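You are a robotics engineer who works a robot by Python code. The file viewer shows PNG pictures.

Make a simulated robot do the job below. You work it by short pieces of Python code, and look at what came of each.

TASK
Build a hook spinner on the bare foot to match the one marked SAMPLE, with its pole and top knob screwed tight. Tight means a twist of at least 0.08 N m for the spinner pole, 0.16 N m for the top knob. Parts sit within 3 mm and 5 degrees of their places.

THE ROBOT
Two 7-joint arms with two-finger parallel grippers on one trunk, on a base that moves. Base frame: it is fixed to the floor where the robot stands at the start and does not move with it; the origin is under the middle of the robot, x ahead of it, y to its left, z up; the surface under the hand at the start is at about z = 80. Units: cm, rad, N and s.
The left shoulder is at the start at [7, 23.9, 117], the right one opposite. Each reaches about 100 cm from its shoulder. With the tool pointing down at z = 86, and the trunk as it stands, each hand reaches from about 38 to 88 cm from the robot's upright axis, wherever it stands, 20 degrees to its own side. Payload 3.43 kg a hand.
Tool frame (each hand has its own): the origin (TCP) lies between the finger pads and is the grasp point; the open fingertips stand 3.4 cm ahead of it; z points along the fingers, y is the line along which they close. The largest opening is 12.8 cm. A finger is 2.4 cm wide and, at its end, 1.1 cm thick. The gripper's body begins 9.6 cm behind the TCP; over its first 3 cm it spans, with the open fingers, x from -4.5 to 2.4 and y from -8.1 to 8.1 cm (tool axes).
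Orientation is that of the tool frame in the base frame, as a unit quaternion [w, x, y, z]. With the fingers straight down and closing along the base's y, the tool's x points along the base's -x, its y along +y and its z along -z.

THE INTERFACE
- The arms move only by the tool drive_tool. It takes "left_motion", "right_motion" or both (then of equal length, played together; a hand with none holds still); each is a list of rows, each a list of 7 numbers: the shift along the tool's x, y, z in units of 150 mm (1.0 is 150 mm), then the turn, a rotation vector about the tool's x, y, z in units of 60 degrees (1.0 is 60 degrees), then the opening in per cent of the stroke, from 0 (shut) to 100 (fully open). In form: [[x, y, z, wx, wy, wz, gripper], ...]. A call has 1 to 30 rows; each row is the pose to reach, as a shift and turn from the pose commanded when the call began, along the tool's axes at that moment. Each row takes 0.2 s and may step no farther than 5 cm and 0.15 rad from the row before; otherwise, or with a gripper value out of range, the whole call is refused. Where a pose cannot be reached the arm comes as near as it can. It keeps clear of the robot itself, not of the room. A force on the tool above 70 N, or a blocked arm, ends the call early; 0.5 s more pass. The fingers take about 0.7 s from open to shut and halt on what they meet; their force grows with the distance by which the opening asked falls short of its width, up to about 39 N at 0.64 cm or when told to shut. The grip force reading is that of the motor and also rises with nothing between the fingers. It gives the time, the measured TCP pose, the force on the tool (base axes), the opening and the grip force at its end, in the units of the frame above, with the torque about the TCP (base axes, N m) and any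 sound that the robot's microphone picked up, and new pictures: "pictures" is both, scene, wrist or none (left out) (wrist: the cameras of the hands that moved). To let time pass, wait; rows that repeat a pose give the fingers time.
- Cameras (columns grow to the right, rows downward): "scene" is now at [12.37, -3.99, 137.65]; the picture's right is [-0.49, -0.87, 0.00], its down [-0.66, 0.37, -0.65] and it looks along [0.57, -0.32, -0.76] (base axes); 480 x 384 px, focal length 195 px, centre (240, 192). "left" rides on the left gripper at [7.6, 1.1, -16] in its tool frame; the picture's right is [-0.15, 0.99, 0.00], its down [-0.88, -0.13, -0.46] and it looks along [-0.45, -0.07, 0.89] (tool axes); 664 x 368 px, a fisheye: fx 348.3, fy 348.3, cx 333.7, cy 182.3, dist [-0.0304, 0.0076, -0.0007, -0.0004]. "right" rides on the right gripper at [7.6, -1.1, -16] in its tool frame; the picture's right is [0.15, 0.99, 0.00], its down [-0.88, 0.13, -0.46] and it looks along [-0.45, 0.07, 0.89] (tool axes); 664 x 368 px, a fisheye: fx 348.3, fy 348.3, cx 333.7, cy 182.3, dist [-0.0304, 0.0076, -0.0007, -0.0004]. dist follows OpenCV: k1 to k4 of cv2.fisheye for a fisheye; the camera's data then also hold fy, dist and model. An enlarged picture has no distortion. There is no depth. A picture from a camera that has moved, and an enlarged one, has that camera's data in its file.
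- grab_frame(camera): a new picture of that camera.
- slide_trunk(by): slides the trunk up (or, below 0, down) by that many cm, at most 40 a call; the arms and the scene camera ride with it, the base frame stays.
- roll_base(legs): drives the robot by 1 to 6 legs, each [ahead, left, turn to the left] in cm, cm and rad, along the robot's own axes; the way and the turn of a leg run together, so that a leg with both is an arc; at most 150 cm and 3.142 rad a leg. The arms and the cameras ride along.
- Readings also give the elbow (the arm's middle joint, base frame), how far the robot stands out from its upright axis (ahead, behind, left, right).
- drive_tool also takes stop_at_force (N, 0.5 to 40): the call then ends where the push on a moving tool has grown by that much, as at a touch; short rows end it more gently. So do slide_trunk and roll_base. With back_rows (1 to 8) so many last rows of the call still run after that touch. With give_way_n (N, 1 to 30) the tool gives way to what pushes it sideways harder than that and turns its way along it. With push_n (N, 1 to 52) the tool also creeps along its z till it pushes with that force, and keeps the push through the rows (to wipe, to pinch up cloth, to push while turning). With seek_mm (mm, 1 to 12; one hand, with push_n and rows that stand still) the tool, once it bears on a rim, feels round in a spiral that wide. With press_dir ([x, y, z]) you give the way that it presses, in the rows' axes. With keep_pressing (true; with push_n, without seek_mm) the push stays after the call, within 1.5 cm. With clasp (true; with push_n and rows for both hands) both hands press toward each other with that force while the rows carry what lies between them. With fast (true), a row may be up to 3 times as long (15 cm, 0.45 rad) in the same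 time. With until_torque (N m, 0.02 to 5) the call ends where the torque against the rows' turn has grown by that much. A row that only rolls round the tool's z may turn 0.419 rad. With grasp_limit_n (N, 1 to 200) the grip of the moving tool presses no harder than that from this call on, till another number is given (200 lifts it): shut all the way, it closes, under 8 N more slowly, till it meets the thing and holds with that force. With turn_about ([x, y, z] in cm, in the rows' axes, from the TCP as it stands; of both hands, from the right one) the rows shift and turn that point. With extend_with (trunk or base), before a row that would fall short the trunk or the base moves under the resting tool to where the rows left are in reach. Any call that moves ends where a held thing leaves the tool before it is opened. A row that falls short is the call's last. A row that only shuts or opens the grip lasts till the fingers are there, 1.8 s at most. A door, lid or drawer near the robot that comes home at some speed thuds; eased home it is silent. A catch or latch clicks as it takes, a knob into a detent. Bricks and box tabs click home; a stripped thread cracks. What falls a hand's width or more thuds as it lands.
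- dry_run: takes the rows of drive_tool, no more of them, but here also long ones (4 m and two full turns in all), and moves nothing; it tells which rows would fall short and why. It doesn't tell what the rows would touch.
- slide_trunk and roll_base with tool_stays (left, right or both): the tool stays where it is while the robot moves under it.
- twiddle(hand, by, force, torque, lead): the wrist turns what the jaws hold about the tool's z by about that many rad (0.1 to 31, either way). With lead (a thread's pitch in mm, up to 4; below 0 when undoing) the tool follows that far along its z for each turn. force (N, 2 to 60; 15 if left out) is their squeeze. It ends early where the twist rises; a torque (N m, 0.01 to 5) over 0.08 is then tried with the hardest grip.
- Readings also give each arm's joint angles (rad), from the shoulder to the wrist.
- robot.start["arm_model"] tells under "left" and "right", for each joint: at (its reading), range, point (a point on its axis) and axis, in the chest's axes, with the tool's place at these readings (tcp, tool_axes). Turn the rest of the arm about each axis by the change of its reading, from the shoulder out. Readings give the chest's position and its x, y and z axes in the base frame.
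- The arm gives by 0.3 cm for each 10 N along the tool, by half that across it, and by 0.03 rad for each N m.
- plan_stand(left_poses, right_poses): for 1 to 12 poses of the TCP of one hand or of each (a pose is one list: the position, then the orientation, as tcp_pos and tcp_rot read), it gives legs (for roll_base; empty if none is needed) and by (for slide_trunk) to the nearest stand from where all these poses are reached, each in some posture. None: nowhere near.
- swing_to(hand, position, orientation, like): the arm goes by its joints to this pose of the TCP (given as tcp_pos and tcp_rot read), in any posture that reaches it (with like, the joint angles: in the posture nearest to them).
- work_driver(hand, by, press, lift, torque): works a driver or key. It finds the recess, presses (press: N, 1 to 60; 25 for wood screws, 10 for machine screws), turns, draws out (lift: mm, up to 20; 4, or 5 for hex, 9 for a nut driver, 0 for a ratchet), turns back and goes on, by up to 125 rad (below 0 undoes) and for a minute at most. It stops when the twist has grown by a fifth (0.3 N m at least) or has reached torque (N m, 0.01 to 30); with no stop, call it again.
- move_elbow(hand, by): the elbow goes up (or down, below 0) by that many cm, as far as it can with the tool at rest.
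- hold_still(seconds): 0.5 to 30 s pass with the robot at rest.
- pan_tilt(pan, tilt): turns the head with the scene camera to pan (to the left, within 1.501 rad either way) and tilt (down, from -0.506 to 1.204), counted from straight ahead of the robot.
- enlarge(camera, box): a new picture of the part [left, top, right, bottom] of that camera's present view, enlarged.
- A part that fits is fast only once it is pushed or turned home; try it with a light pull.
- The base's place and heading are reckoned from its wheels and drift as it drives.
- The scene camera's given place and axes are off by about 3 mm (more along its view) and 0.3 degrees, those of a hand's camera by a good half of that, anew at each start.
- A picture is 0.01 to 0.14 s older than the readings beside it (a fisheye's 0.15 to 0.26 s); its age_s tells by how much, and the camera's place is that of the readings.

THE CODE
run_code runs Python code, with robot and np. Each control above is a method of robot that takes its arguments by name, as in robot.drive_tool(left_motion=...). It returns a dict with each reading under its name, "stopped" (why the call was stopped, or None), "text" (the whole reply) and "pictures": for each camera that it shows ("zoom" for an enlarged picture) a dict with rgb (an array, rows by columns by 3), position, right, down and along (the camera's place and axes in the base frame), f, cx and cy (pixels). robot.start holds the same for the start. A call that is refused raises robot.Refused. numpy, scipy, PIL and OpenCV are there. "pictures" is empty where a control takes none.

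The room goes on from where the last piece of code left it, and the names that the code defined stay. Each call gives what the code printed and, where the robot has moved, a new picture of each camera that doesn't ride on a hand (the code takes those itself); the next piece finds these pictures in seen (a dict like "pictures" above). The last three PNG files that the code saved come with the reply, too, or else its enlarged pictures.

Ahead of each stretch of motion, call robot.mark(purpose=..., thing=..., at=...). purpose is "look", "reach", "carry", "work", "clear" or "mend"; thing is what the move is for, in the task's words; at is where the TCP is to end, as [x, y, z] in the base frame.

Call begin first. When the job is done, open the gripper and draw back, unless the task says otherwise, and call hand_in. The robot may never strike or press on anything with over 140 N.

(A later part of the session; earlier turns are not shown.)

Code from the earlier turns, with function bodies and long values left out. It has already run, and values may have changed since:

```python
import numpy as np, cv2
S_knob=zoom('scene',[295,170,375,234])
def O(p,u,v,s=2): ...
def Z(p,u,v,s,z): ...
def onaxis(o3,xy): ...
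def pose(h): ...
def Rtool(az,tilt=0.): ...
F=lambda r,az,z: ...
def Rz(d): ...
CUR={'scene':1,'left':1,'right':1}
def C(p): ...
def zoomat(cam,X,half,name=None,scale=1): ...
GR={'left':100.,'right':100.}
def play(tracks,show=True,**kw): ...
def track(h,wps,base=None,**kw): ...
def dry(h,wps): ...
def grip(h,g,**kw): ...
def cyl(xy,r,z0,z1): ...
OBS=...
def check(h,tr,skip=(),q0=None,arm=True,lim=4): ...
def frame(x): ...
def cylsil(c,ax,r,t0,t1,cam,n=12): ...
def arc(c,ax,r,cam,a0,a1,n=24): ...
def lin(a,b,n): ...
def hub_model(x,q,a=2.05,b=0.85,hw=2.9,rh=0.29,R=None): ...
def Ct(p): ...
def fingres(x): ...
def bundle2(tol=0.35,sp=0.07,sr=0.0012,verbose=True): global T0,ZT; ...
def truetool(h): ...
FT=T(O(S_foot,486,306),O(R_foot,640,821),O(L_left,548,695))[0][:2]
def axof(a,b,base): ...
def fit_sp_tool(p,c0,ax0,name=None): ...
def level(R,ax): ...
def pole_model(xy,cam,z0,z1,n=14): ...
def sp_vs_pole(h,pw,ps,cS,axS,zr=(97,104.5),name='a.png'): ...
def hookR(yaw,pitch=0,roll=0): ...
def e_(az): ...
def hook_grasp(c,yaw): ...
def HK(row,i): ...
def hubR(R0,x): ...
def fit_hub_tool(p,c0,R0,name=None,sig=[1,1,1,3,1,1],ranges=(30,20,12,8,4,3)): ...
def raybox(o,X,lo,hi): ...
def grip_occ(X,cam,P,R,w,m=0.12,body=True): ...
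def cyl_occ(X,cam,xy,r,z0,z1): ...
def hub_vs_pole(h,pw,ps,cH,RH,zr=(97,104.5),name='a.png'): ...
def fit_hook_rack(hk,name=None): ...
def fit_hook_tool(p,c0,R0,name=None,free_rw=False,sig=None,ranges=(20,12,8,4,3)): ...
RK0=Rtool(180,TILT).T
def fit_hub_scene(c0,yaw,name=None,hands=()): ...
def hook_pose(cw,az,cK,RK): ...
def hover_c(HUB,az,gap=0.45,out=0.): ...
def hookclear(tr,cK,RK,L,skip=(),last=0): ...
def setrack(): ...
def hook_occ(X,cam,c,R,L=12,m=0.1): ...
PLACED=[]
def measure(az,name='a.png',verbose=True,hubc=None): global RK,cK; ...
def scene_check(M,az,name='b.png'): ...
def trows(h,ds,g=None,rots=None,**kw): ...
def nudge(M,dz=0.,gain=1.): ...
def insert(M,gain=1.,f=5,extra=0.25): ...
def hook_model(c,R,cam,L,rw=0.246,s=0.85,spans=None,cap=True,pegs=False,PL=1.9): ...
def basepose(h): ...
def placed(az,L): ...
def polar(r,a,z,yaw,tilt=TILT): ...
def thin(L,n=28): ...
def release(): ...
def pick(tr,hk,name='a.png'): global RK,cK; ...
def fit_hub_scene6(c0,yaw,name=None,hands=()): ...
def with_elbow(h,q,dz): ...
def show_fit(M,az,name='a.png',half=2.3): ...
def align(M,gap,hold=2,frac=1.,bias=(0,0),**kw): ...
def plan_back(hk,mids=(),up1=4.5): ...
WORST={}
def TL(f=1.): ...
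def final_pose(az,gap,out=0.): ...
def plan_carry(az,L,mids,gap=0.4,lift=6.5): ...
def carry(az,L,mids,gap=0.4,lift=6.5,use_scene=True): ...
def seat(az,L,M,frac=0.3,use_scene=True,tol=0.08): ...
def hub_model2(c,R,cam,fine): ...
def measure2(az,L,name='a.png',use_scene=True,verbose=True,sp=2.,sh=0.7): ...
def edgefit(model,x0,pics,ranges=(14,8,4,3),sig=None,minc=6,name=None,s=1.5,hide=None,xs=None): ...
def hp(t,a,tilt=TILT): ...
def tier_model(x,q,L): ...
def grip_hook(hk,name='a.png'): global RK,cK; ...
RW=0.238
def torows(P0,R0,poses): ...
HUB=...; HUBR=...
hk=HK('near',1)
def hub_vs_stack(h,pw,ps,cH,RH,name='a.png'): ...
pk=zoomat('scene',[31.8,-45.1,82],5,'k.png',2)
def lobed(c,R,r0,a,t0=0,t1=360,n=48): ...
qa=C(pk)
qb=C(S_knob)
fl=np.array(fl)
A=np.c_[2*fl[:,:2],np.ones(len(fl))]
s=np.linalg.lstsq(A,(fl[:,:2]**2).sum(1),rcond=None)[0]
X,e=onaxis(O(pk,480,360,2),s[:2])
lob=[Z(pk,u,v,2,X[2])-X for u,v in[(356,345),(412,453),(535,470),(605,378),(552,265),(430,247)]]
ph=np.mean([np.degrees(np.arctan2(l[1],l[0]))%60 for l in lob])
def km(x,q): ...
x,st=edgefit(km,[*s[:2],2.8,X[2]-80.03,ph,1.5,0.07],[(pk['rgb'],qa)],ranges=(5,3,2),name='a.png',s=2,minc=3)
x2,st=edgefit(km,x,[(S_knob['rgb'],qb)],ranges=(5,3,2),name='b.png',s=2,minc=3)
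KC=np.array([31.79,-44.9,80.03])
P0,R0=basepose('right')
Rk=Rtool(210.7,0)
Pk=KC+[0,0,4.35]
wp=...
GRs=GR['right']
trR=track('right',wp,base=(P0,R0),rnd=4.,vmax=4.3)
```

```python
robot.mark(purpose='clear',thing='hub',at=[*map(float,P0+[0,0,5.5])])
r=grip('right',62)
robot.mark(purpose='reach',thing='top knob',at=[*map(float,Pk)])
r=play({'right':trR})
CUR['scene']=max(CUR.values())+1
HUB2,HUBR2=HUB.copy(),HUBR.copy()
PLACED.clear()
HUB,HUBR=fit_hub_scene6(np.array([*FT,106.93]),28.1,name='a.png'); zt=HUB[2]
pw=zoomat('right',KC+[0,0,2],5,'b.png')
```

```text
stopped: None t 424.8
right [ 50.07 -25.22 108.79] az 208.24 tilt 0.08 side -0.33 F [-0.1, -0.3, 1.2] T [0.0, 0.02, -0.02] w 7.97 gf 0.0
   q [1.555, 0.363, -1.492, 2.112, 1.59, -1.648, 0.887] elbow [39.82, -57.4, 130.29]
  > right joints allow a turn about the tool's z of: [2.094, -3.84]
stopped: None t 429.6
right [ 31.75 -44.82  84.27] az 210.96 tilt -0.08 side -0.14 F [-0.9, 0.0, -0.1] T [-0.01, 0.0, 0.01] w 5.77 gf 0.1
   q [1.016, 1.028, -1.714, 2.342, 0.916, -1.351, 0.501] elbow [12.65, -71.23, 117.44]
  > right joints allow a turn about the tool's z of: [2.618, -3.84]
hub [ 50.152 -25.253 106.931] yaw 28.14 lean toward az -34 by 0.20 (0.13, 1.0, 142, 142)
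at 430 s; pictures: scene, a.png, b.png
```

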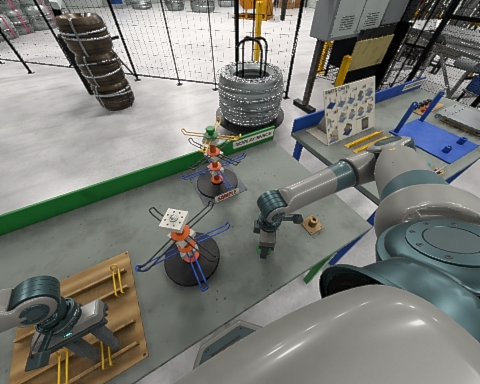

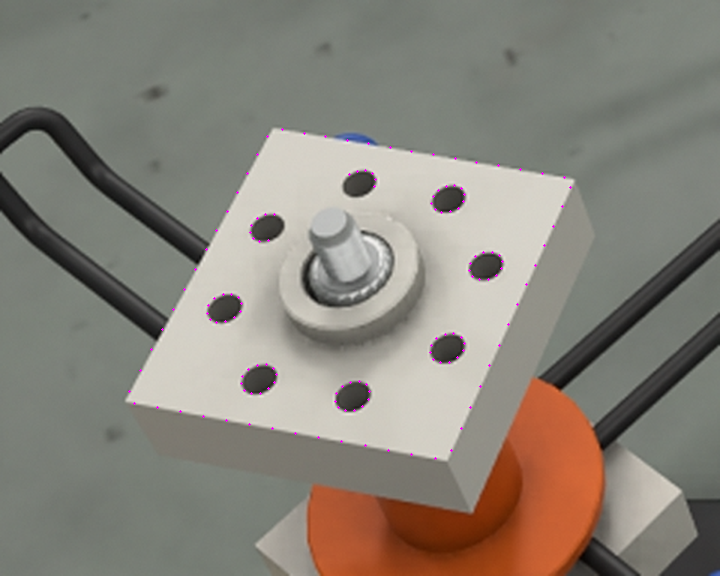

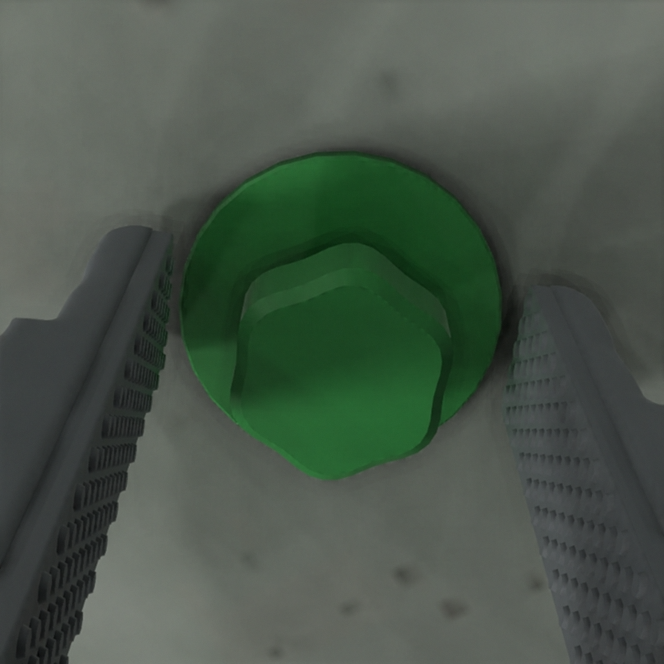

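```python
print(hk, RW)
robot.mark(purpose='reach',thing='yellow hook',at=[*map(float,pose('left')[0])])
r=grip('left',0,grasp_limit_n=200); hk['gone']=True; setrack()
p=zoomat('left',hk['c']+2.5*e_(hk['yaw']),4.5)
Pt,Rt=basepose('left'); c0=Rt.T@(hk['c']-Pt); c0[1]=0
cK,RK,st=fit_hook_tool(p,c0,RK0,'a.png',sig=[.5,.3,.1,2,.4,.2,.003]); print(cK,st)
az=HUB[3]
mids=[(F(25,84,zt-6),-18),(F(19,66,zt+3.5),-2),(F(9,45,zt+5.8),18)]
tr,ok=plan_carry(az,8,mids,0.4,7.5); print(ok); print(np.round([w[0] for w in tr[2]],1))
```

```text
{'col': 'yellow', 'c': array([44.018,  8.748, 83.27 ]), 'yaw': -21.33, 'row': 'near', 'i': 1} 0.238
stopped: None t 430.8
left [48.43  6.98 85.44] az 158.77 tilt 18.03 side 0.02 F [-0.2, 0.0, 1.5] T [-0.02, -0.06, 0.01] w 2.07 gf 39.1
   q [1.426, 0.901, -2.161, 2.241, 1.356, -1.148, 1.358] elbow [61.17, 33.23, 124.81]
  > left joints allow a turn about the tool's z of: [4.363, -1.571]
hook in tool [ 3.743 -0.02   3.692  0.086  0.153 -0.     0.247] (0.28, 1.0, 115, 115)
[ 3.743 -0.02   3.692] (0.28, 1.0, 115, 115)
left 19 rows; ik err 0.000 q [ 1.86  0.43 -1.93  1.88  2.04 -1.1   2.13] {'pole': (4.1, 'finger', 17), 'stack': (2.1, 'finger', 18)}
hook clear {'pole': (3.8, 12), 'stack': (3.6, 12)}
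elbow [ 64.789  13.806 140.987] fore 20.5
every row is in reach
True
[[ 48.4   7.   87. ]
 [ 48.4   6.9  90.2]
 [ 49.3   6.   93.8]
 [ 51.4   3.9  96.6]
 [ 53.7   1.6  99.3]
 [ 56.   -0.7 102. ]
 [ 58.1  -2.9 104.9]
 [ 59.9  -5.  108.1]
 [ 61.5  -7.1 111.2]
 [ 62.1 -10.1 113.2]
 [ 61.5 -13.7 114.2]
 [ 60.4 -17.4 114.8]
 [ 57.9 -20.5 114.2]
 [ 56.5 -21.9 113.2]
 [ 56.1 -22.1 112.2]
 [ 56.1 -22.1 111.9]
 [ 56.1 -22.1 111.7]
 [ 56.1 -22.1 111.7]]
at 431 s; pictures: scene, a.png
```

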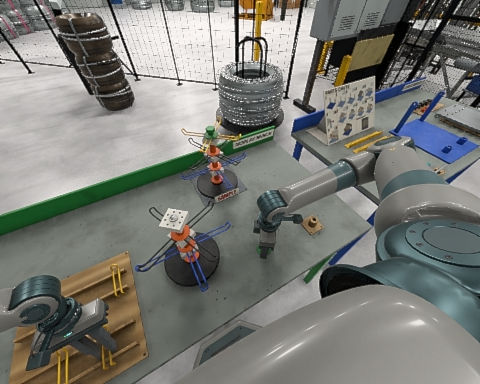

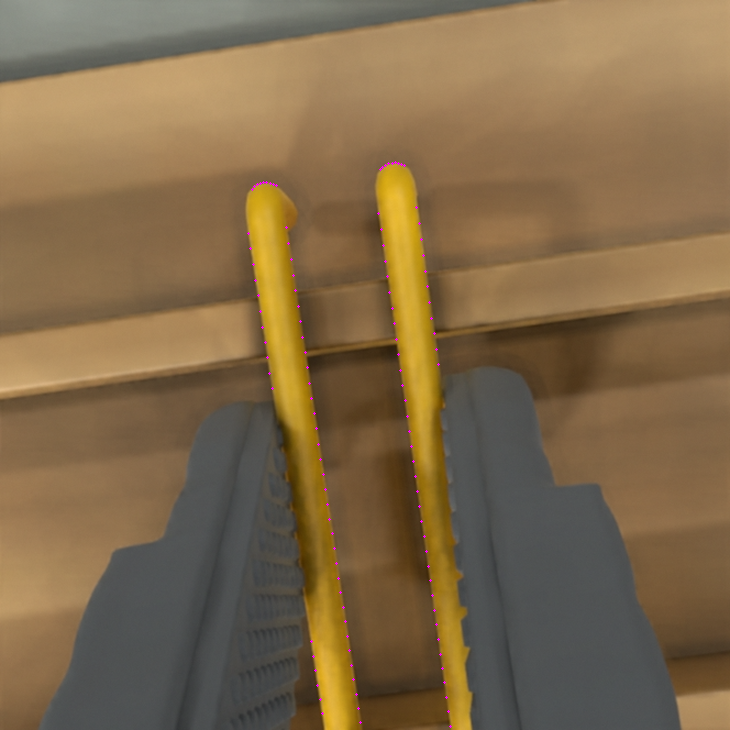

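```python
RW=0.243
M=carry(az,8,mids,lift=7.5,use_scene=True)
```

```text
left 19 rows; ik err 0.000 q [ 1.86  0.43 -1.93  1.88  2.04 -1.1   2.13] {'pole': (4.1, 'finger', 17), 'stack': (2.1, 'finger', 18)}
hook clear {'pole': (3.8, 12), 'stack': (3.6, 12)}
elbow [ 64.789  13.806 140.987] fore 20.5
every row is in reach
stopped: None t 435.4
left [ 56.08 -22.36 111.64] az 208.11 tilt 17.89 side 0.09 F [-0.3, 0.5, -0.7] T [-0.02, -0.04, 0.03] w 2.07 gf 39.3
   q [1.888, 0.44, -1.894, 1.888, 2.061, -1.131, 2.14] elbow [64.52, 13.83, 142.13]
  > left joints allow a turn about the tool's z of: [5.236, -1.396]
OFF [-0.067 -0.281  0.455] rel y/p/r [-0.03  0.25  0.26] | hub d [-0.05  0.1   0.07] [ 0.01 -0.23 -0.18] | hook slip [0.03 0.01 0.02] [-0.09  0.07  0.04] (0.2, 0.98, 705, 715)
at 435 s; pictures: scene, a.png
```

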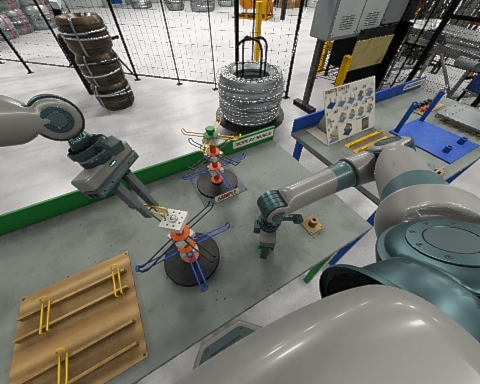

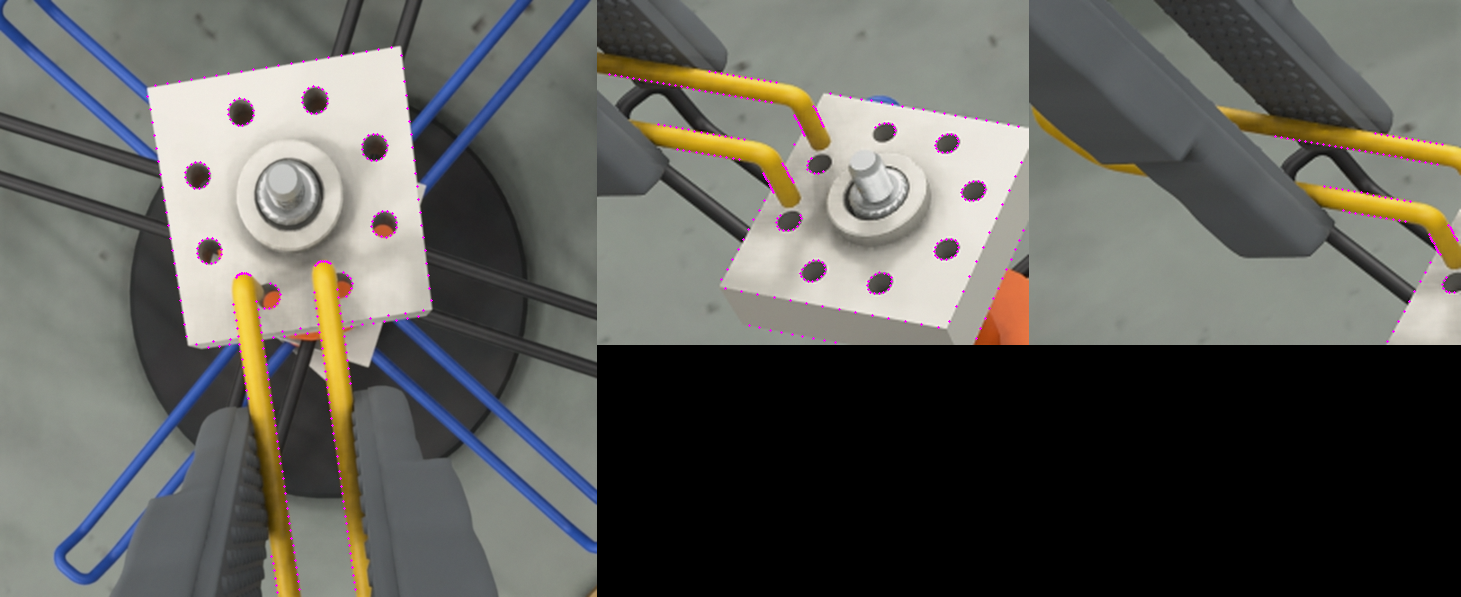

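```python
z0=pose('left')[0][2]
M,ok=seat(az,7.8,M,use_scene=True); print(ok,z0-pose('left')[0][2])
```

```text
stopped: None t 436.3
left [ 56.1  -21.81 111.25] az 208.11 tilt 17.89 side 0.09 F [-0.7, 0.4, -0.5] T [0.0, 0.02, 0.01] w 2.07 gf 38.9
   q [1.883, 0.45, -1.899, 1.902, 2.051, -1.124, 2.142] elbow [64.63, 14.67, 141.93]
  > left joints allow a turn about the tool's z of: [5.236, -1.396]
OFF [ 0.157  0.163 -0.094] rel y/p/r [-0.09  0.35  0.31] | hub d [-0.03  0.14  0.03] [-0.03 -0.18 -0.27] | hook slip [ 0.06  0.   -0.05] [-0.1   0.22  0.01] (0.21, 0.95, 672, 685)
stopped: None t 437.3
left [ 55.96 -22.17 111.43] az 208.11 tilt 17.89 side 0.09 F [0.7, -0.1, 0.2] T [-0.02, 0.0, 0.01] w 2.07 gf 39.4
   q [1.885, 0.445, -1.895, 1.899, 2.054, -1.127, 2.143] elbow [64.84, 14.56, 142.2]
  > left joints allow a turn about the tool's z of: [5.236, -1.396]
OFF [ 0.035 -0.002  0.154] rel y/p/r [-0.    0.19  0.13] | hub d [ 0.1  -0.01 -0.1 ] [-0.02 -0.17 -0.23] | hook slip [ 0.02  0.01 -0.01] [-0.1   0.06  0.09] (0.2, 0.98, 679, 688)
stopped: None t 440.4
left [ 55.92 -22.1  109.34] az 208.13 tilt 18.03 side 0.01 F [0.8, 1.0, 1.7] T [-0.01, 0.11, -0.04] w 2.07 gf 39.0
   q [1.854, 0.442, -1.911, 1.901, 2.021, -1.103, 2.149] elbow [64.65, 13.92, 141.01]
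  > left joints allow a turn about the tool's z of: [5.236, -1.396]
OFF [-0.05  -0.029 -1.834] rel y/p/r [-1.9   0.2  -0.03] | hub d [0.21 0.07 0.03] [ 1.69  0.71 -0.03] | hook slip [-0.   -0.   -0.05] [-0.13  0.86 -0.04] (0.29, 0.96, 597, 611)
True 2.299999999999997
at 440 s; pictures: scene, a.png
```

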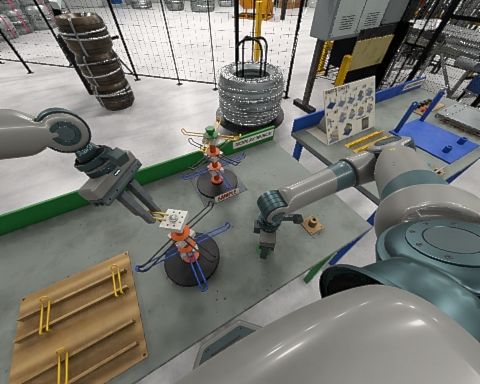

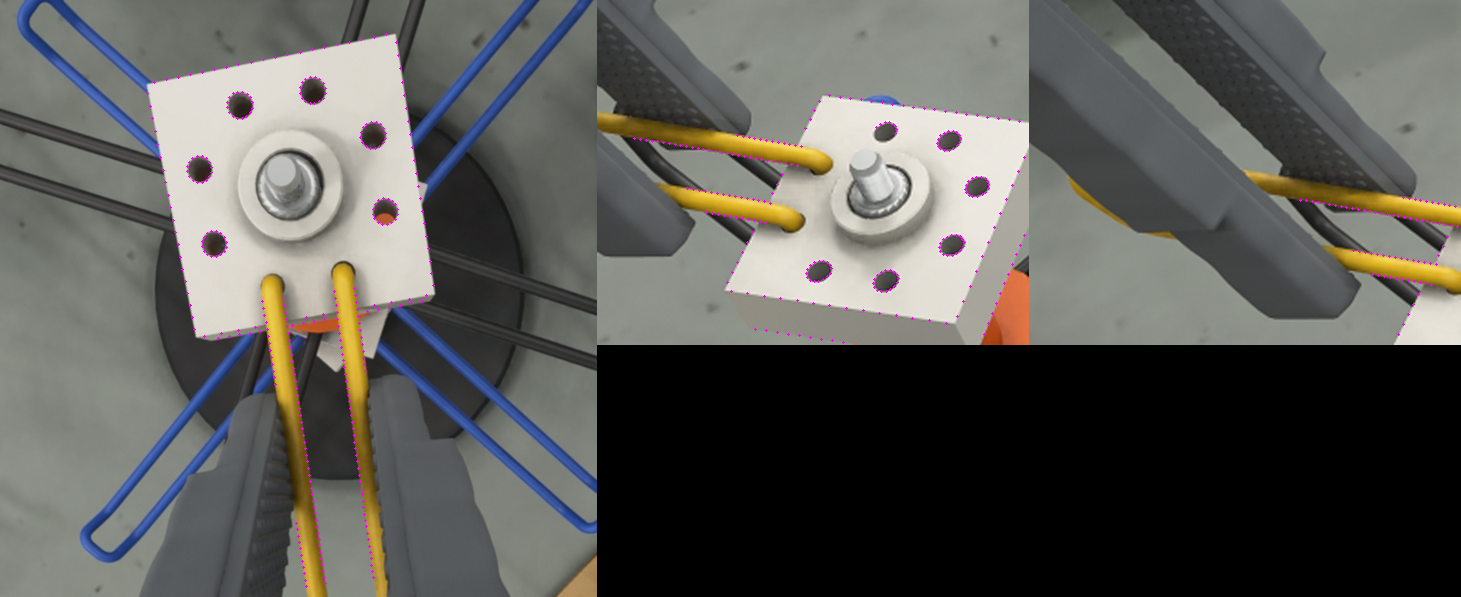

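```python
release(); HUB[3]+=1.6; placed(HUB[3],8)
hk=HK('far',0)
tr,ok=plan_back(hk,[polar(15,50,113,14),polar(24,62,101,-12)]); print(ok); print(np.round([w[0] for w in tr[2]],1))
```

```text
stopped: None t 441.3
left [ 55.72 -22.13 109.38] az 208.11 tilt 18.00 side 0.12 F [-0.1, -0.5, 1.2] T [0.0, 0.0, 0.0] w 3.55 gf 0.1
   q [1.854, 0.442, -1.911, 1.902, 2.021, -1.101, 2.15] elbow [64.81, 14.06, 140.95]
  > left joints allow a turn about the tool's z of: [5.236, -1.396]
left 16 rows; ik err 0.000 q [ 1.46  0.64 -2.05  1.73  1.69 -1.2   1.03] {'pole': (3.9, 'finger', 0), 'stack': (2.3, 'finger', 0), 'rack': (0.7, 'finger', 13), 'hooks': (0.7, 'finger', 0)}
mid-path {'rack': 2.7, 'hooks': 1.0}
every row is in reach
True
[[ 55.8 -22.1 110.9]
 [ 56.  -21.6 113.1]
 [ 57.6 -18.2 113.5]
 [ 59.2 -14.6 112.7]
 [ 60.1 -11.6 110.3]
 [ 60.5  -9.  107.1]
 [ 61.   -6.4 103.8]
 [ 61.4  -4.5 100.3]
 [ 62.   -4.   96.3]
 [ 62.5  -3.8  91.9]
 [ 62.5  -3.8  89.4]
 [ 62.5  -3.8  88.4]
 [ 62.5  -3.8  87.5]
 [ 62.5  -3.8  86.7]
 [ 62.5  -3.8  86. ]
 [ 62.5  -3.8  85.6]]
at 441 s; pictures: scene
```

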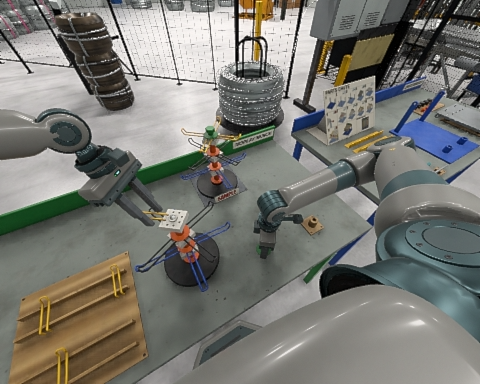

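```python
tr,ok=plan_back(hk,[polar(15,52,114,14),polar(24,62,101,-12)],up1=5.5); print(ok)
if ok and WORST['hooks']>1.3:
    print(pick(tr,hk))
    CUR['scene']=max(CUR.values())+1
    HUB,HUBR=fit_hub_scene6(HUB[:3],HUB[3],name='b.png')
    az=HUB[3]-180
    mids=[(F(24,76,zt-6),-55),(F(16,102,zt+5),-108),(F(8,160,zt+6),-142)]
    tr,ok=plan_carry(az,8,mids,0.4,6.5); print(ok); print(np.round([w[0] for w in tr[2]],1))
```

```text
left 17 rows; ik err 0.000 q [ 1.46  0.64 -2.04  1.73  1.68 -1.2   1.03] {'pole': (3.9, 'finger', 0), 'stack': (2.2, 'finger', 0), 'rack': (0.7, 'finger', 14), 'hooks': (0.7, 'finger', 0)}
mid-path {'rack': 2.6, 'hooks': 1.7}
every row is in reach
True
stopped: None t 445.2
left [62.86 -3.81 85.54] az 158.63 tilt 17.82 side 0.15 F [-0.7, -0.4, 0.6] T [0.0, 0.01, -0.04] w 3.55 gf 0.0
   q [1.464, 0.646, -2.046, 1.735, 1.679, -1.201, 1.03] elbow [64.73, 22.7, 125.25]
  > left joints allow a turn about the tool's z of: [4.014, -1.92]
at [0.393 0.071 0.004]
stopped: None t 446.2
left [62.86 -3.79 85.51] az 158.63 tilt 17.82 side 0.15 F [1.2, -0.9, 0.4] T [-0.01, -0.01, 0.04] w 2.08 gf 39.0
   q [1.463, 0.644, -2.046, 1.733, 1.681, -1.201, 1.028] elbow [64.47, 22.67, 125.31]
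  > left joints allow a turn about the tool's z of: [4.014, -1.92]
hook in tool [ 4.063  0.004  3.808 -0.17   0.066 -0.011  0.246] (0.24, 0.98, 117, 117)
True
hub [ 50.168 -25.303 106.952] yaw 29.56 lean toward az 16 by 3.26 (0.09, 1.0, 116, 116)
left 25 rows; ik err 0.000 q [ 1.79 -0.07 -1.71  1.96  1.65 -1.63 -0.25] {'pole': (4.2, 'finger', 23), 'stack': (2.2, 'finger', 24), 'hooks': (2.7, 'body', 5)}
hook clear {'pole': (2.8, 18), 'stack': (3.4, 18)}
elbow [ 59.851  -6.841 139.314] fore 19.7
every row is in reach
True
[[ 62.9  -3.7  87. ]
 [ 62.9  -3.8  89.9]
 [ 62.4  -4.   93.1]
 [ 61.4  -4.6  96.1]
 [ 60.5  -5.2  98.7]
 [ 59.5  -5.7 101.3]
 [ 58.1  -6.5 103.5]
 [ 56.3  -7.6 105.3]
 [ 54.4  -8.8 106.9]
 [ 52.4 -10.1 108.5]
 [ 50.4 -11.3 110.1]
 [ 48.4 -12.5 111.7]
 [ 46.4 -13.8 113.2]
 [ 44.7 -15.7 114.2]
 [ 43.1 -18.  114.6]
 [ 41.6 -20.6 114.8]
 [ 40.1 -23.2 115.1]
 [ 39.8 -25.9 115.1]
 [ 42.3 -28.2 114.5]
 [ 43.9 -29.  113.5]
 [ 44.2 -28.8 112.5]
 [ 44.2 -28.8 112.2]
 [ 44.2 -28.8 112. ]
 [ 44.2 -28.8 112. ]]
at 446 s; pictures: scene, a.png, b.png
```

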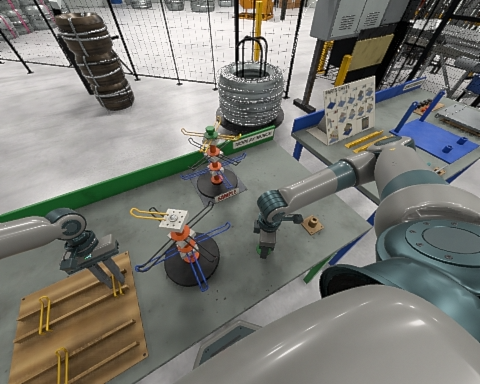

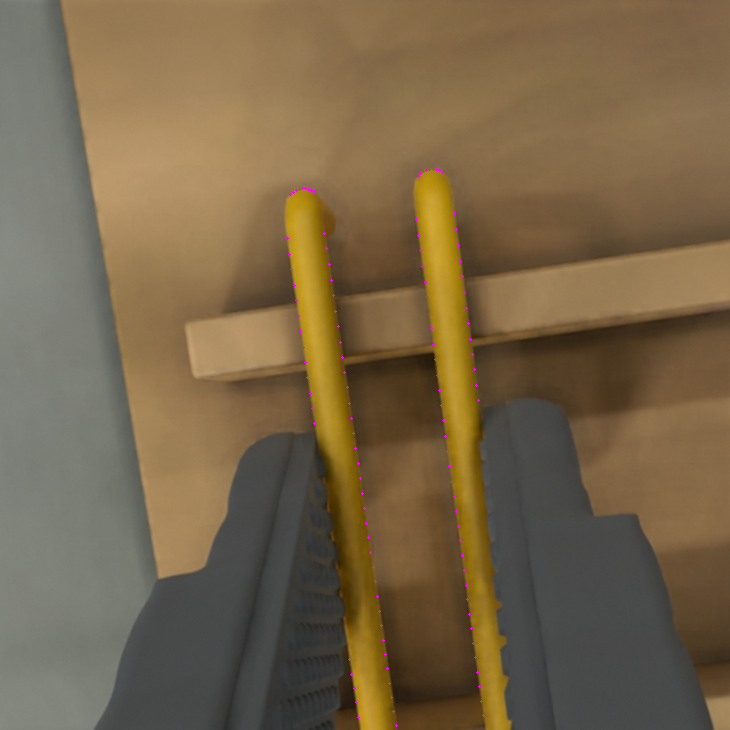

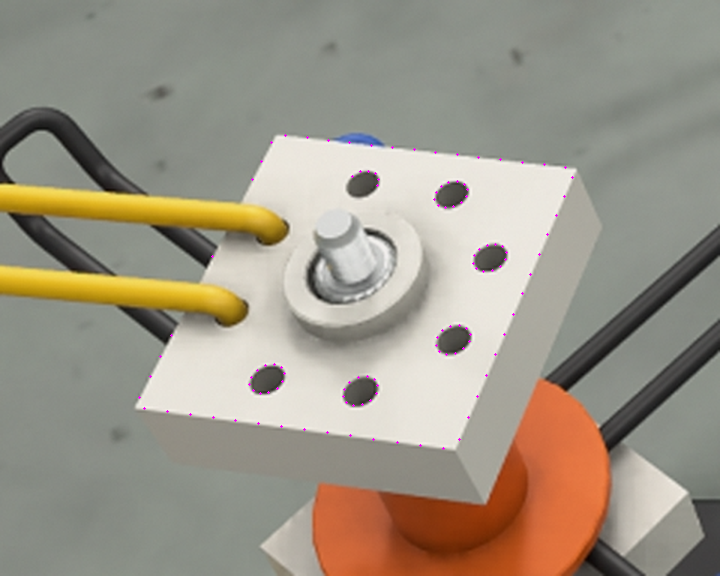

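```python
mids=[(F(25.5,77,zt-4.5),-57),(F(16,104,zt+5.5),-110),(F(8,162,zt+6),-142)]
M=carry(az,8,mids,lift=6.5,use_scene=False)
```

```text
left 25 rows; ik err 0.000 q [ 1.79 -0.07 -1.71  1.96  1.65 -1.62 -0.25] {'pole': (4.2, 'finger', 23), 'stack': (2.2, 'finger', 24), 'hooks': (4.1, 'body', 5)}
hook clear {'pole': (2.8, 18), 'stack': (3.4, 18)}
elbow [ 59.839  -6.843 139.359] fore 19.7
every row is in reach
stopped: None t 452.0
left [ 43.93 -28.85 112.28] az 29.68 tilt 16.29 side -0.44 F [-0.3, -0.4, -0.3] T [0.0, 0.01, 0.01] w 2.08 gf 38.6
   q [1.829, -0.056, -1.667, 1.979, 1.702, -1.644, -0.246] elbow [59.52, -6.47, 140.94]
  > left joints allow a turn about the tool's z of: [2.618, -3.316]
OFF [0.178 0.108 0.539] rel y/p/r [0.26 1.85 0.31] | hub d [-0.02  0.01 -0.13] [-0.   -0.4  -0.01] | hook slip [-0.   -0.01 -0.  ] [ 0.14 -0.01 -0.01] (0.24, 0.98, 269, 270)
at 452 s; pictures: scene, a.png
```

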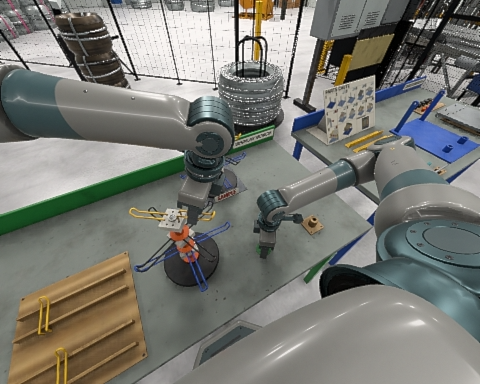

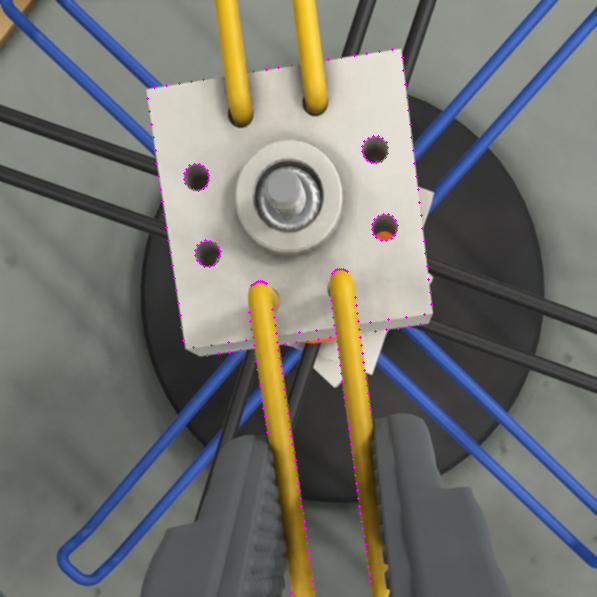

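```python
z0=pose('left')[0][2]
M,ok=seat(az,7.8,M,use_scene=False); print(ok,z0-pose('left')[0][2])
```

```text
stopped: None t 452.9
left [ 44.01 -28.53 111.6 ] az 29.68 tilt 16.29 side -0.44 F [-0.2, 1.0, -0.3] T [0.01, 0.0, 0.04] w 2.08 gf 38.5
   q [1.822, -0.051, -1.676, 1.991, 1.691, -1.641, -0.239] elbow [59.75, -6.54, 140.55]
  > left joints allow a turn about the tool's z of: [2.618, -3.316]
OFF [-0.1   -0.141  0.046] rel y/p/r [0.21 1.8  0.31] | hub d [ 0.04 -0.06 -0.01] [-0.06 -0.38  0.07] | hook slip [ 0.   -0.01 -0.  ] [ 0.1   0.   -0.01] (0.2, 0.98, 290, 290)
stopped: None t 453.9
left [ 44.01 -28.86 111.64] az 29.68 tilt 16.29 side -0.44 F [0.2, -0.6, 0.1] T [0.03, -0.01, -0.01] w 2.08 gf 38.9
   q [1.833, -0.056, -1.684, 1.984, 1.696, -1.627, -0.244] elbow [59.7, -6.54, 141.02]
  > left joints allow a turn about the tool's z of: [2.618, -3.316]
OFF [ 0.013 -0.009 -0.004] rel y/p/r [0.26 1.84 0.36] | hub d [ 0.   -0.04 -0.07] [-0.08 -0.48 -0.05] | hook slip [ 0.   -0.01 -0.01] [ 0.13  0.01 -0.02] (0.23, 0.99, 274, 276)
stopped: None t 456.5
left [ 44.05 -28.8  109.82] az 29.68 tilt 16.29 side -0.44 F [-0.4, 0.1, 0.3] T [0.02, 0.0, -0.01] w 2.08 gf 39.1
   q [1.805, -0.065, -1.712, 1.986, 1.663, -1.613, -0.232] elbow [59.31, -7.19, 140.07]
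  > left joints allow a turn about the tool's z of: [2.618, -3.316]
OFF [-0.018 -0.007 -1.795] rel y/p/r [-0.41  1.35 -0.16] | hub d [0.04 0.04 0.1 ] [ 0.63 -0.07  0.57] | hook slip [ 0.   -0.01 -0.01] [ 0.18 -0.18  0.  ] (0.26, 0.98, 260, 262)
True 2.460000000000008
at 457 s; pictures: scene, a.png
```

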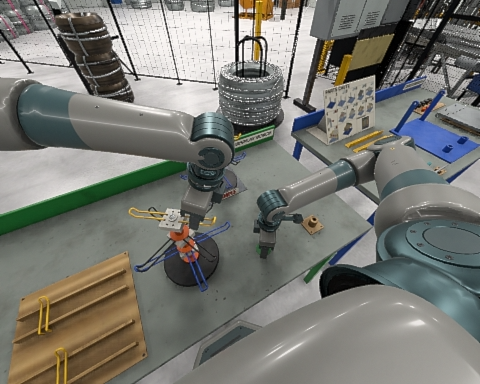

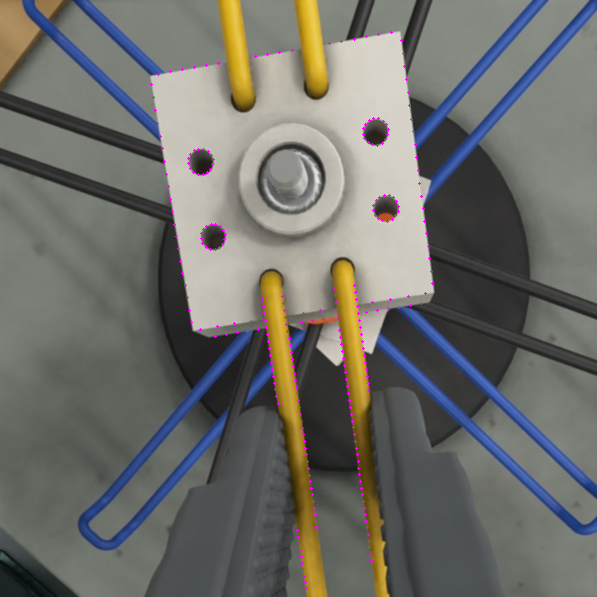

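```python
release(); placed(az,8)
hk=HK('near',3)
tr,ok=plan_back(hk,[polar(11,160,115.5,-135),polar(21,112,112,-100),polar(35,92,101,-52)],up1=5.5); print(ok); print(np.round([w[0] for w in tr[2]],1))
```

```text
stopped: None t 457.1
left [ 43.98 -28.81 109.8 ] az 29.68 tilt 16.29 side -0.44 F [0.5, 0.7, -0.5] T [-0.05, 0.0, 0.0] w 3.6 gf 0.0
   q [1.805, -0.063, -1.712, 1.986, 1.663, -1.613, -0.232] elbow [59.91, -7.09, 140.1]
  > left joints allow a turn about the tool's z of: [2.618, -3.316]
left 25 rows; ik err 0.015 q [ 1.49  1.14 -2.22  2.17  1.4  -1.16  1.04] {'stack': (2.9, 'finger', 0), 'rack': (0.7, 'finger', 22), 'hooks': (0.9, 'finger', 0)}
mid-path {'rack': 2.7}
left hand would fall short: row 11, 12, 13, 14 (row 11: joint 4 at its end (1 is at the shoulder); short by 3.4 cm and 0.14 rad; another posture of the arm reaches the last pose; with extend_with the robot looks for a place from which the rows are in reach)
False
[[ 44.1 -28.8 111.3]
 [ 44.  -28.6 114. ]
 [ 42.4 -25.9 115.4]
 [ 40.6 -22.4 115.4]
 [ 40.2 -18.9 114.9]
 [ 40.7 -15.3 114.1]
 [ 41.3 -11.9 113.3]
 [ 41.8  -8.4 112.6]
 [ 42.5  -5.4 111.4]
 [ 43.6  -2.7 109.8]
 [ 44.6  -0.2 108. ]
 [ 45.7   2.3 106.2]
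 [ 46.8   4.8 104.4]
 [ 47.8   7.3 102.7]
 [ 48.8   9.5 100.9]
 [ 49.7  11.4  98.8]
 [ 50.5  13.1  96.6]
 [ 51.4  15.   94.2]
 [ 52.   16.2  91.5]
 [ 52.1  16.3  89.5]
 [ 52.1  16.3  88.4]
 [ 52.1  16.3  87.5]
 [ 52.1  16.3  86.7]
 [ 52.1  16.3  86. ]
 [ 52.1  16.3  85.6]]
at 457 s; pictures: scene
```

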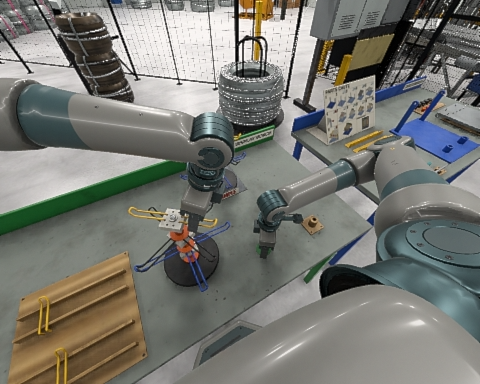

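```python
tr,ok=plan_back(hk,[polar(10,150,115.5,-135),polar(20,94,112,-95),polar(34,82,100,-48)],up1=5.5); print(ok)
if ok:
    print(pick(tr,hk))
    CUR['scene']=max(CUR.values())+1
    HUB,HUBR=fit_hub_scene6(HUB[:3],HUB[3],name='b.png')
    az=HUB[3]-90
    mids=[(F(31,86,zt-6),-21),(F(17,76,zt+6),-21),(F(6,20,zt+7.2),-32),(F(5,-48,zt+6.3),-54)]
    tr,ok=plan_carry(az,8,mids,0.4,6.5); print(ok); print(np.round([w[0] for w in tr[2]],1))
```

```text
left 25 rows; ik err 0.000 q [ 1.46  1.15 -2.17  2.17  1.39 -1.18  1.03] {'stack': (2.9, 'finger', 0), 'rack': (0.7, 'finger', 22), 'hooks': (0.9, 'finger', 0)}
mid-path {'rack': 2.7}
every row is in reach
True
stopped: None t 463.3
left [52.03 16.15 85.38] az 158.54 tilt 17.91 side 0.00 F [0.9, -0.8, -0.4] T [0.01, 0.02, -0.04] w 3.6 gf 0.1
   q [1.445, 1.145, -2.173, 2.18, 1.377, -1.173, 1.047] elbow [55.22, 41.93, 126.63]
  > left joints allow a turn about the tool's z of: [4.014, -1.92]
at [-0.111 -0.141 -0.132]
stopped: None t 463.8
left [52.   16.16 85.39] az 158.52 tilt 18.04 side -0.02 F [0.2, -0.4, -0.2] T [0.01, 0.01, 0.05] w 2.06 gf 39.2
   q [1.445, 1.145, -2.173, 2.18, 1.379, -1.173, 1.047] elbow [55.22, 41.93, 126.63]
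  > left joints allow a turn about the tool's z of: [4.014, -1.92]
hook in tool [ 3.706 -0.009  3.551  0.014  0.097 -0.016  0.247] (0.22, 1.0, 116, 116)
True
hub [ 50.054 -25.327 106.92 ] yaw 30.26 lean toward az -119 by 0.05 (0.09, 1.0, 91, 91)
left 24 rows; ik err 0.000 q [ 1.74  0.   -1.78  1.47  1.98 -1.62  0.74] {'pole': (4.0, 'finger', 22), 'stack': (2.0, 'finger', 23), 'hooks': (3.4, 'finger', 12)}
hook clear {'pole': (3.7, 17)}
elbow [ 61.5    -4.306 137.354] fore 19.5
every row is in reach
True
[[ 51.9  16.2  86.9]
 [ 51.9  16.1  89.9]
 [ 52.5  14.6  93.3]
 [ 53.6  11.7  96.1]
 [ 54.8   8.7  98.8]
 [ 55.9   5.8 101.5]
 [ 56.7   2.7 104.2]
 [ 57.2  -0.5 106.9]
 [ 57.6  -3.6 109.5]
 [ 58.   -6.8 112.2]
 [ 58.4 -10.1 114.5]
 [ 58.8 -14.  115.5]
 [ 59.1 -18.1 115.8]
 [ 59.4 -22.3 116.1]
 [ 59.2 -25.5 116.2]
 [ 58.2 -28.5 116. ]
 [ 56.7 -31.4 115.5]
 [ 55.1 -32.3 114.8]
 [ 53.6 -31.5 113. ]
 [ 53.4 -31.1 112.1]
 [ 53.4 -31.1 111.8]
 [ 53.4 -31.1 111.6]
 [ 53.4 -31.1 111.6]]
at 464 s; pictures: scene, a.png, b.png
```

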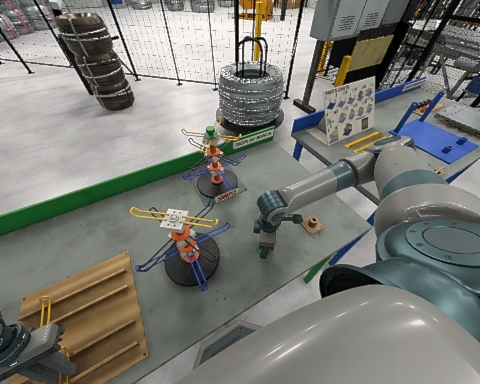

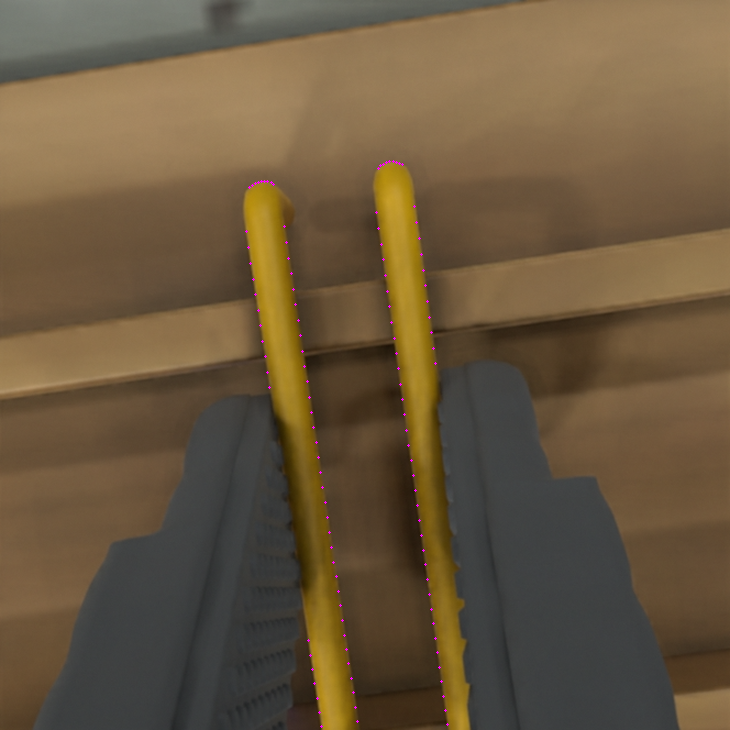

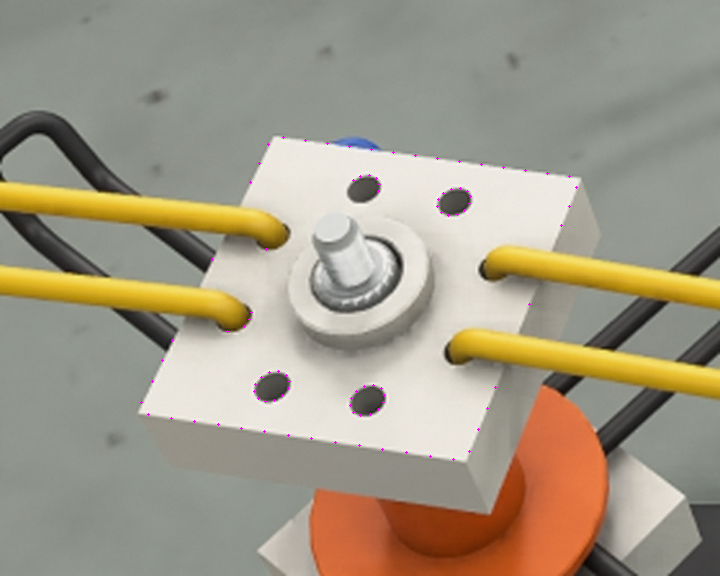

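```python
M=carry(az,8,mids,lift=6.5,use_scene=True)
if M is not None and M['st'][1]>0.85:
    z0=pose('left')[0][2]
    M,ok=seat(az,7.8,M,use_scene=True); print(ok,z0-pose('left')[0][2])
```

```text
left 24 rows; ik err 0.000 q [ 1.74  0.   -1.78  1.47  1.98 -1.62  0.74] {'pole': (4.0, 'finger', 22), 'stack': (2.0, 'finger', 23), 'hooks': (3.4, 'finger', 12)}
hook clear {'pole': (3.7, 17)}
elbow [ 61.5    -4.306 137.354] fore 19.5
every row is in reach
stopped: None t 469.4
left [ 53.53 -31.04 111.62] az 120.33 tilt 17.86 side -0.30 F [-1.4, -0.2, -0.3] T [-0.01, 0.02, 0.0] w 2.06 gf 39.2
   q [1.777, 0.023, -1.749, 1.494, 2.005, -1.639, 0.756] elbow [62.04, -3.64, 138.74]
  > left joints allow a turn about the tool's z of: [3.84, -2.793]
OFF [0.14  0.169 0.497] rel y/p/r [ 0.22  0.25 -0.29] | hub d [-0.02  0.07  0.02] [-0.07 -0.11  0.04] | hook slip [ 0. -0.  0.] [-0.01  0.19  0.01] (0.21, 0.97, 481, 490)
stopped: None t 470.3
left [ 53.36 -30.88 111.22] az 120.33 tilt 17.86 side -0.30 F [1.0, 0.0, 0.1] T [-0.04, 0.0, -0.01] w 2.06 gf 38.5
   q [1.772, 0.026, -1.752, 1.508, 2.002, -1.632, 0.764] elbow [61.78, -3.57, 138.63]
  > left joints allow a turn about the tool's z of: [3.84, -2.793]
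OFF [-0.147  0.108  0.07 ] rel y/p/r [ 0.27  0.21 -0.36] | hub d [-0.05 -0.1   0.06] [-0.12 -0.16  0.04] | hook slip [ 0.   -0.01 -0.04] [ 0.04  0.06 -0.05] (0.18, 0.98, 477, 485)
stopped: None t 471.2
left [ 53.21 -31.16 111.24] az 120.33 tilt 17.86 side -0.30 F [-0.3, -0.7, 0.5] T [0.0, -0.01, 0.0] w 2.06 gf 39.0
   q [1.77, 0.021, -1.751, 1.503, 2.002, -1.634, 0.764] elbow [61.58, -3.71, 138.45]
  > left joints allow a turn about the tool's z of: [3.84, -2.793]
OFF [-0.032 -0.089  0.062] rel y/p/r [ 0.22  0.19 -0.35] | hub d [-0.05  0.04 -0.16] [-0.07 -0.08  0.04] | hook slip [ 0.01 -0.   -0.01] [ 0.01  0.2  -0.05] (0.21, 0.97, 470, 479)
stopped: None t 472.1
left [ 53.22 -31.16 111.24] az 120.33 tilt 17.86 side -0.30 F [-0.7, -0.2, -0.9] T [0.01, 0.0, -0.04] w 2.06 gf 39.3
   q [1.77, 0.021, -1.751, 1.503, 2.002, -1.632, 0.764] elbow [61.58, -3.71, 138.45]
  > left joints allow a turn about the tool's z of: [3.84, -2.793]
OFF [-0.027 -0.081  0.062] rel y/p/r [ 0.2   0.11 -0.29] | hub d [-0.04  0.03 -0.17] [-0.06 -0.01  0.  ] | hook slip [ 0.01 -0.   -0.  ] [-0.01  0.2  -0.02] (0.22, 0.97, 471, 480)
stopped: None t 474.8
left [ 53.48 -31.12 109.36] az 120.33 tilt 17.86 side -0.30 F [0.2, -1.5, 1.4] T [0.05, 0.03, 0.0] w 2.06 gf 39.1
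   q [1.742, 0.021, -1.765, 1.503, 1.976, -1.616, 0.763] elbow [61.83, -3.94, 137.21]
  > left joints allow a turn about the tool's z of: [3.84, -2.793]
OFF [ 0.021  0.031 -1.778] rel y/p/r [ 0.06 -0.07 -0.14] | hub d [ 0.   -0.12 -0.11] [ 0.04  0.4  -0.07] | hook slip [-0.   -0.01 -0.01] [ 0.02  0.2  -0.03] (0.23, 0.97, 418, 424)
True 2.260000000000005
at 475 s; pictures: scene, a.png
```

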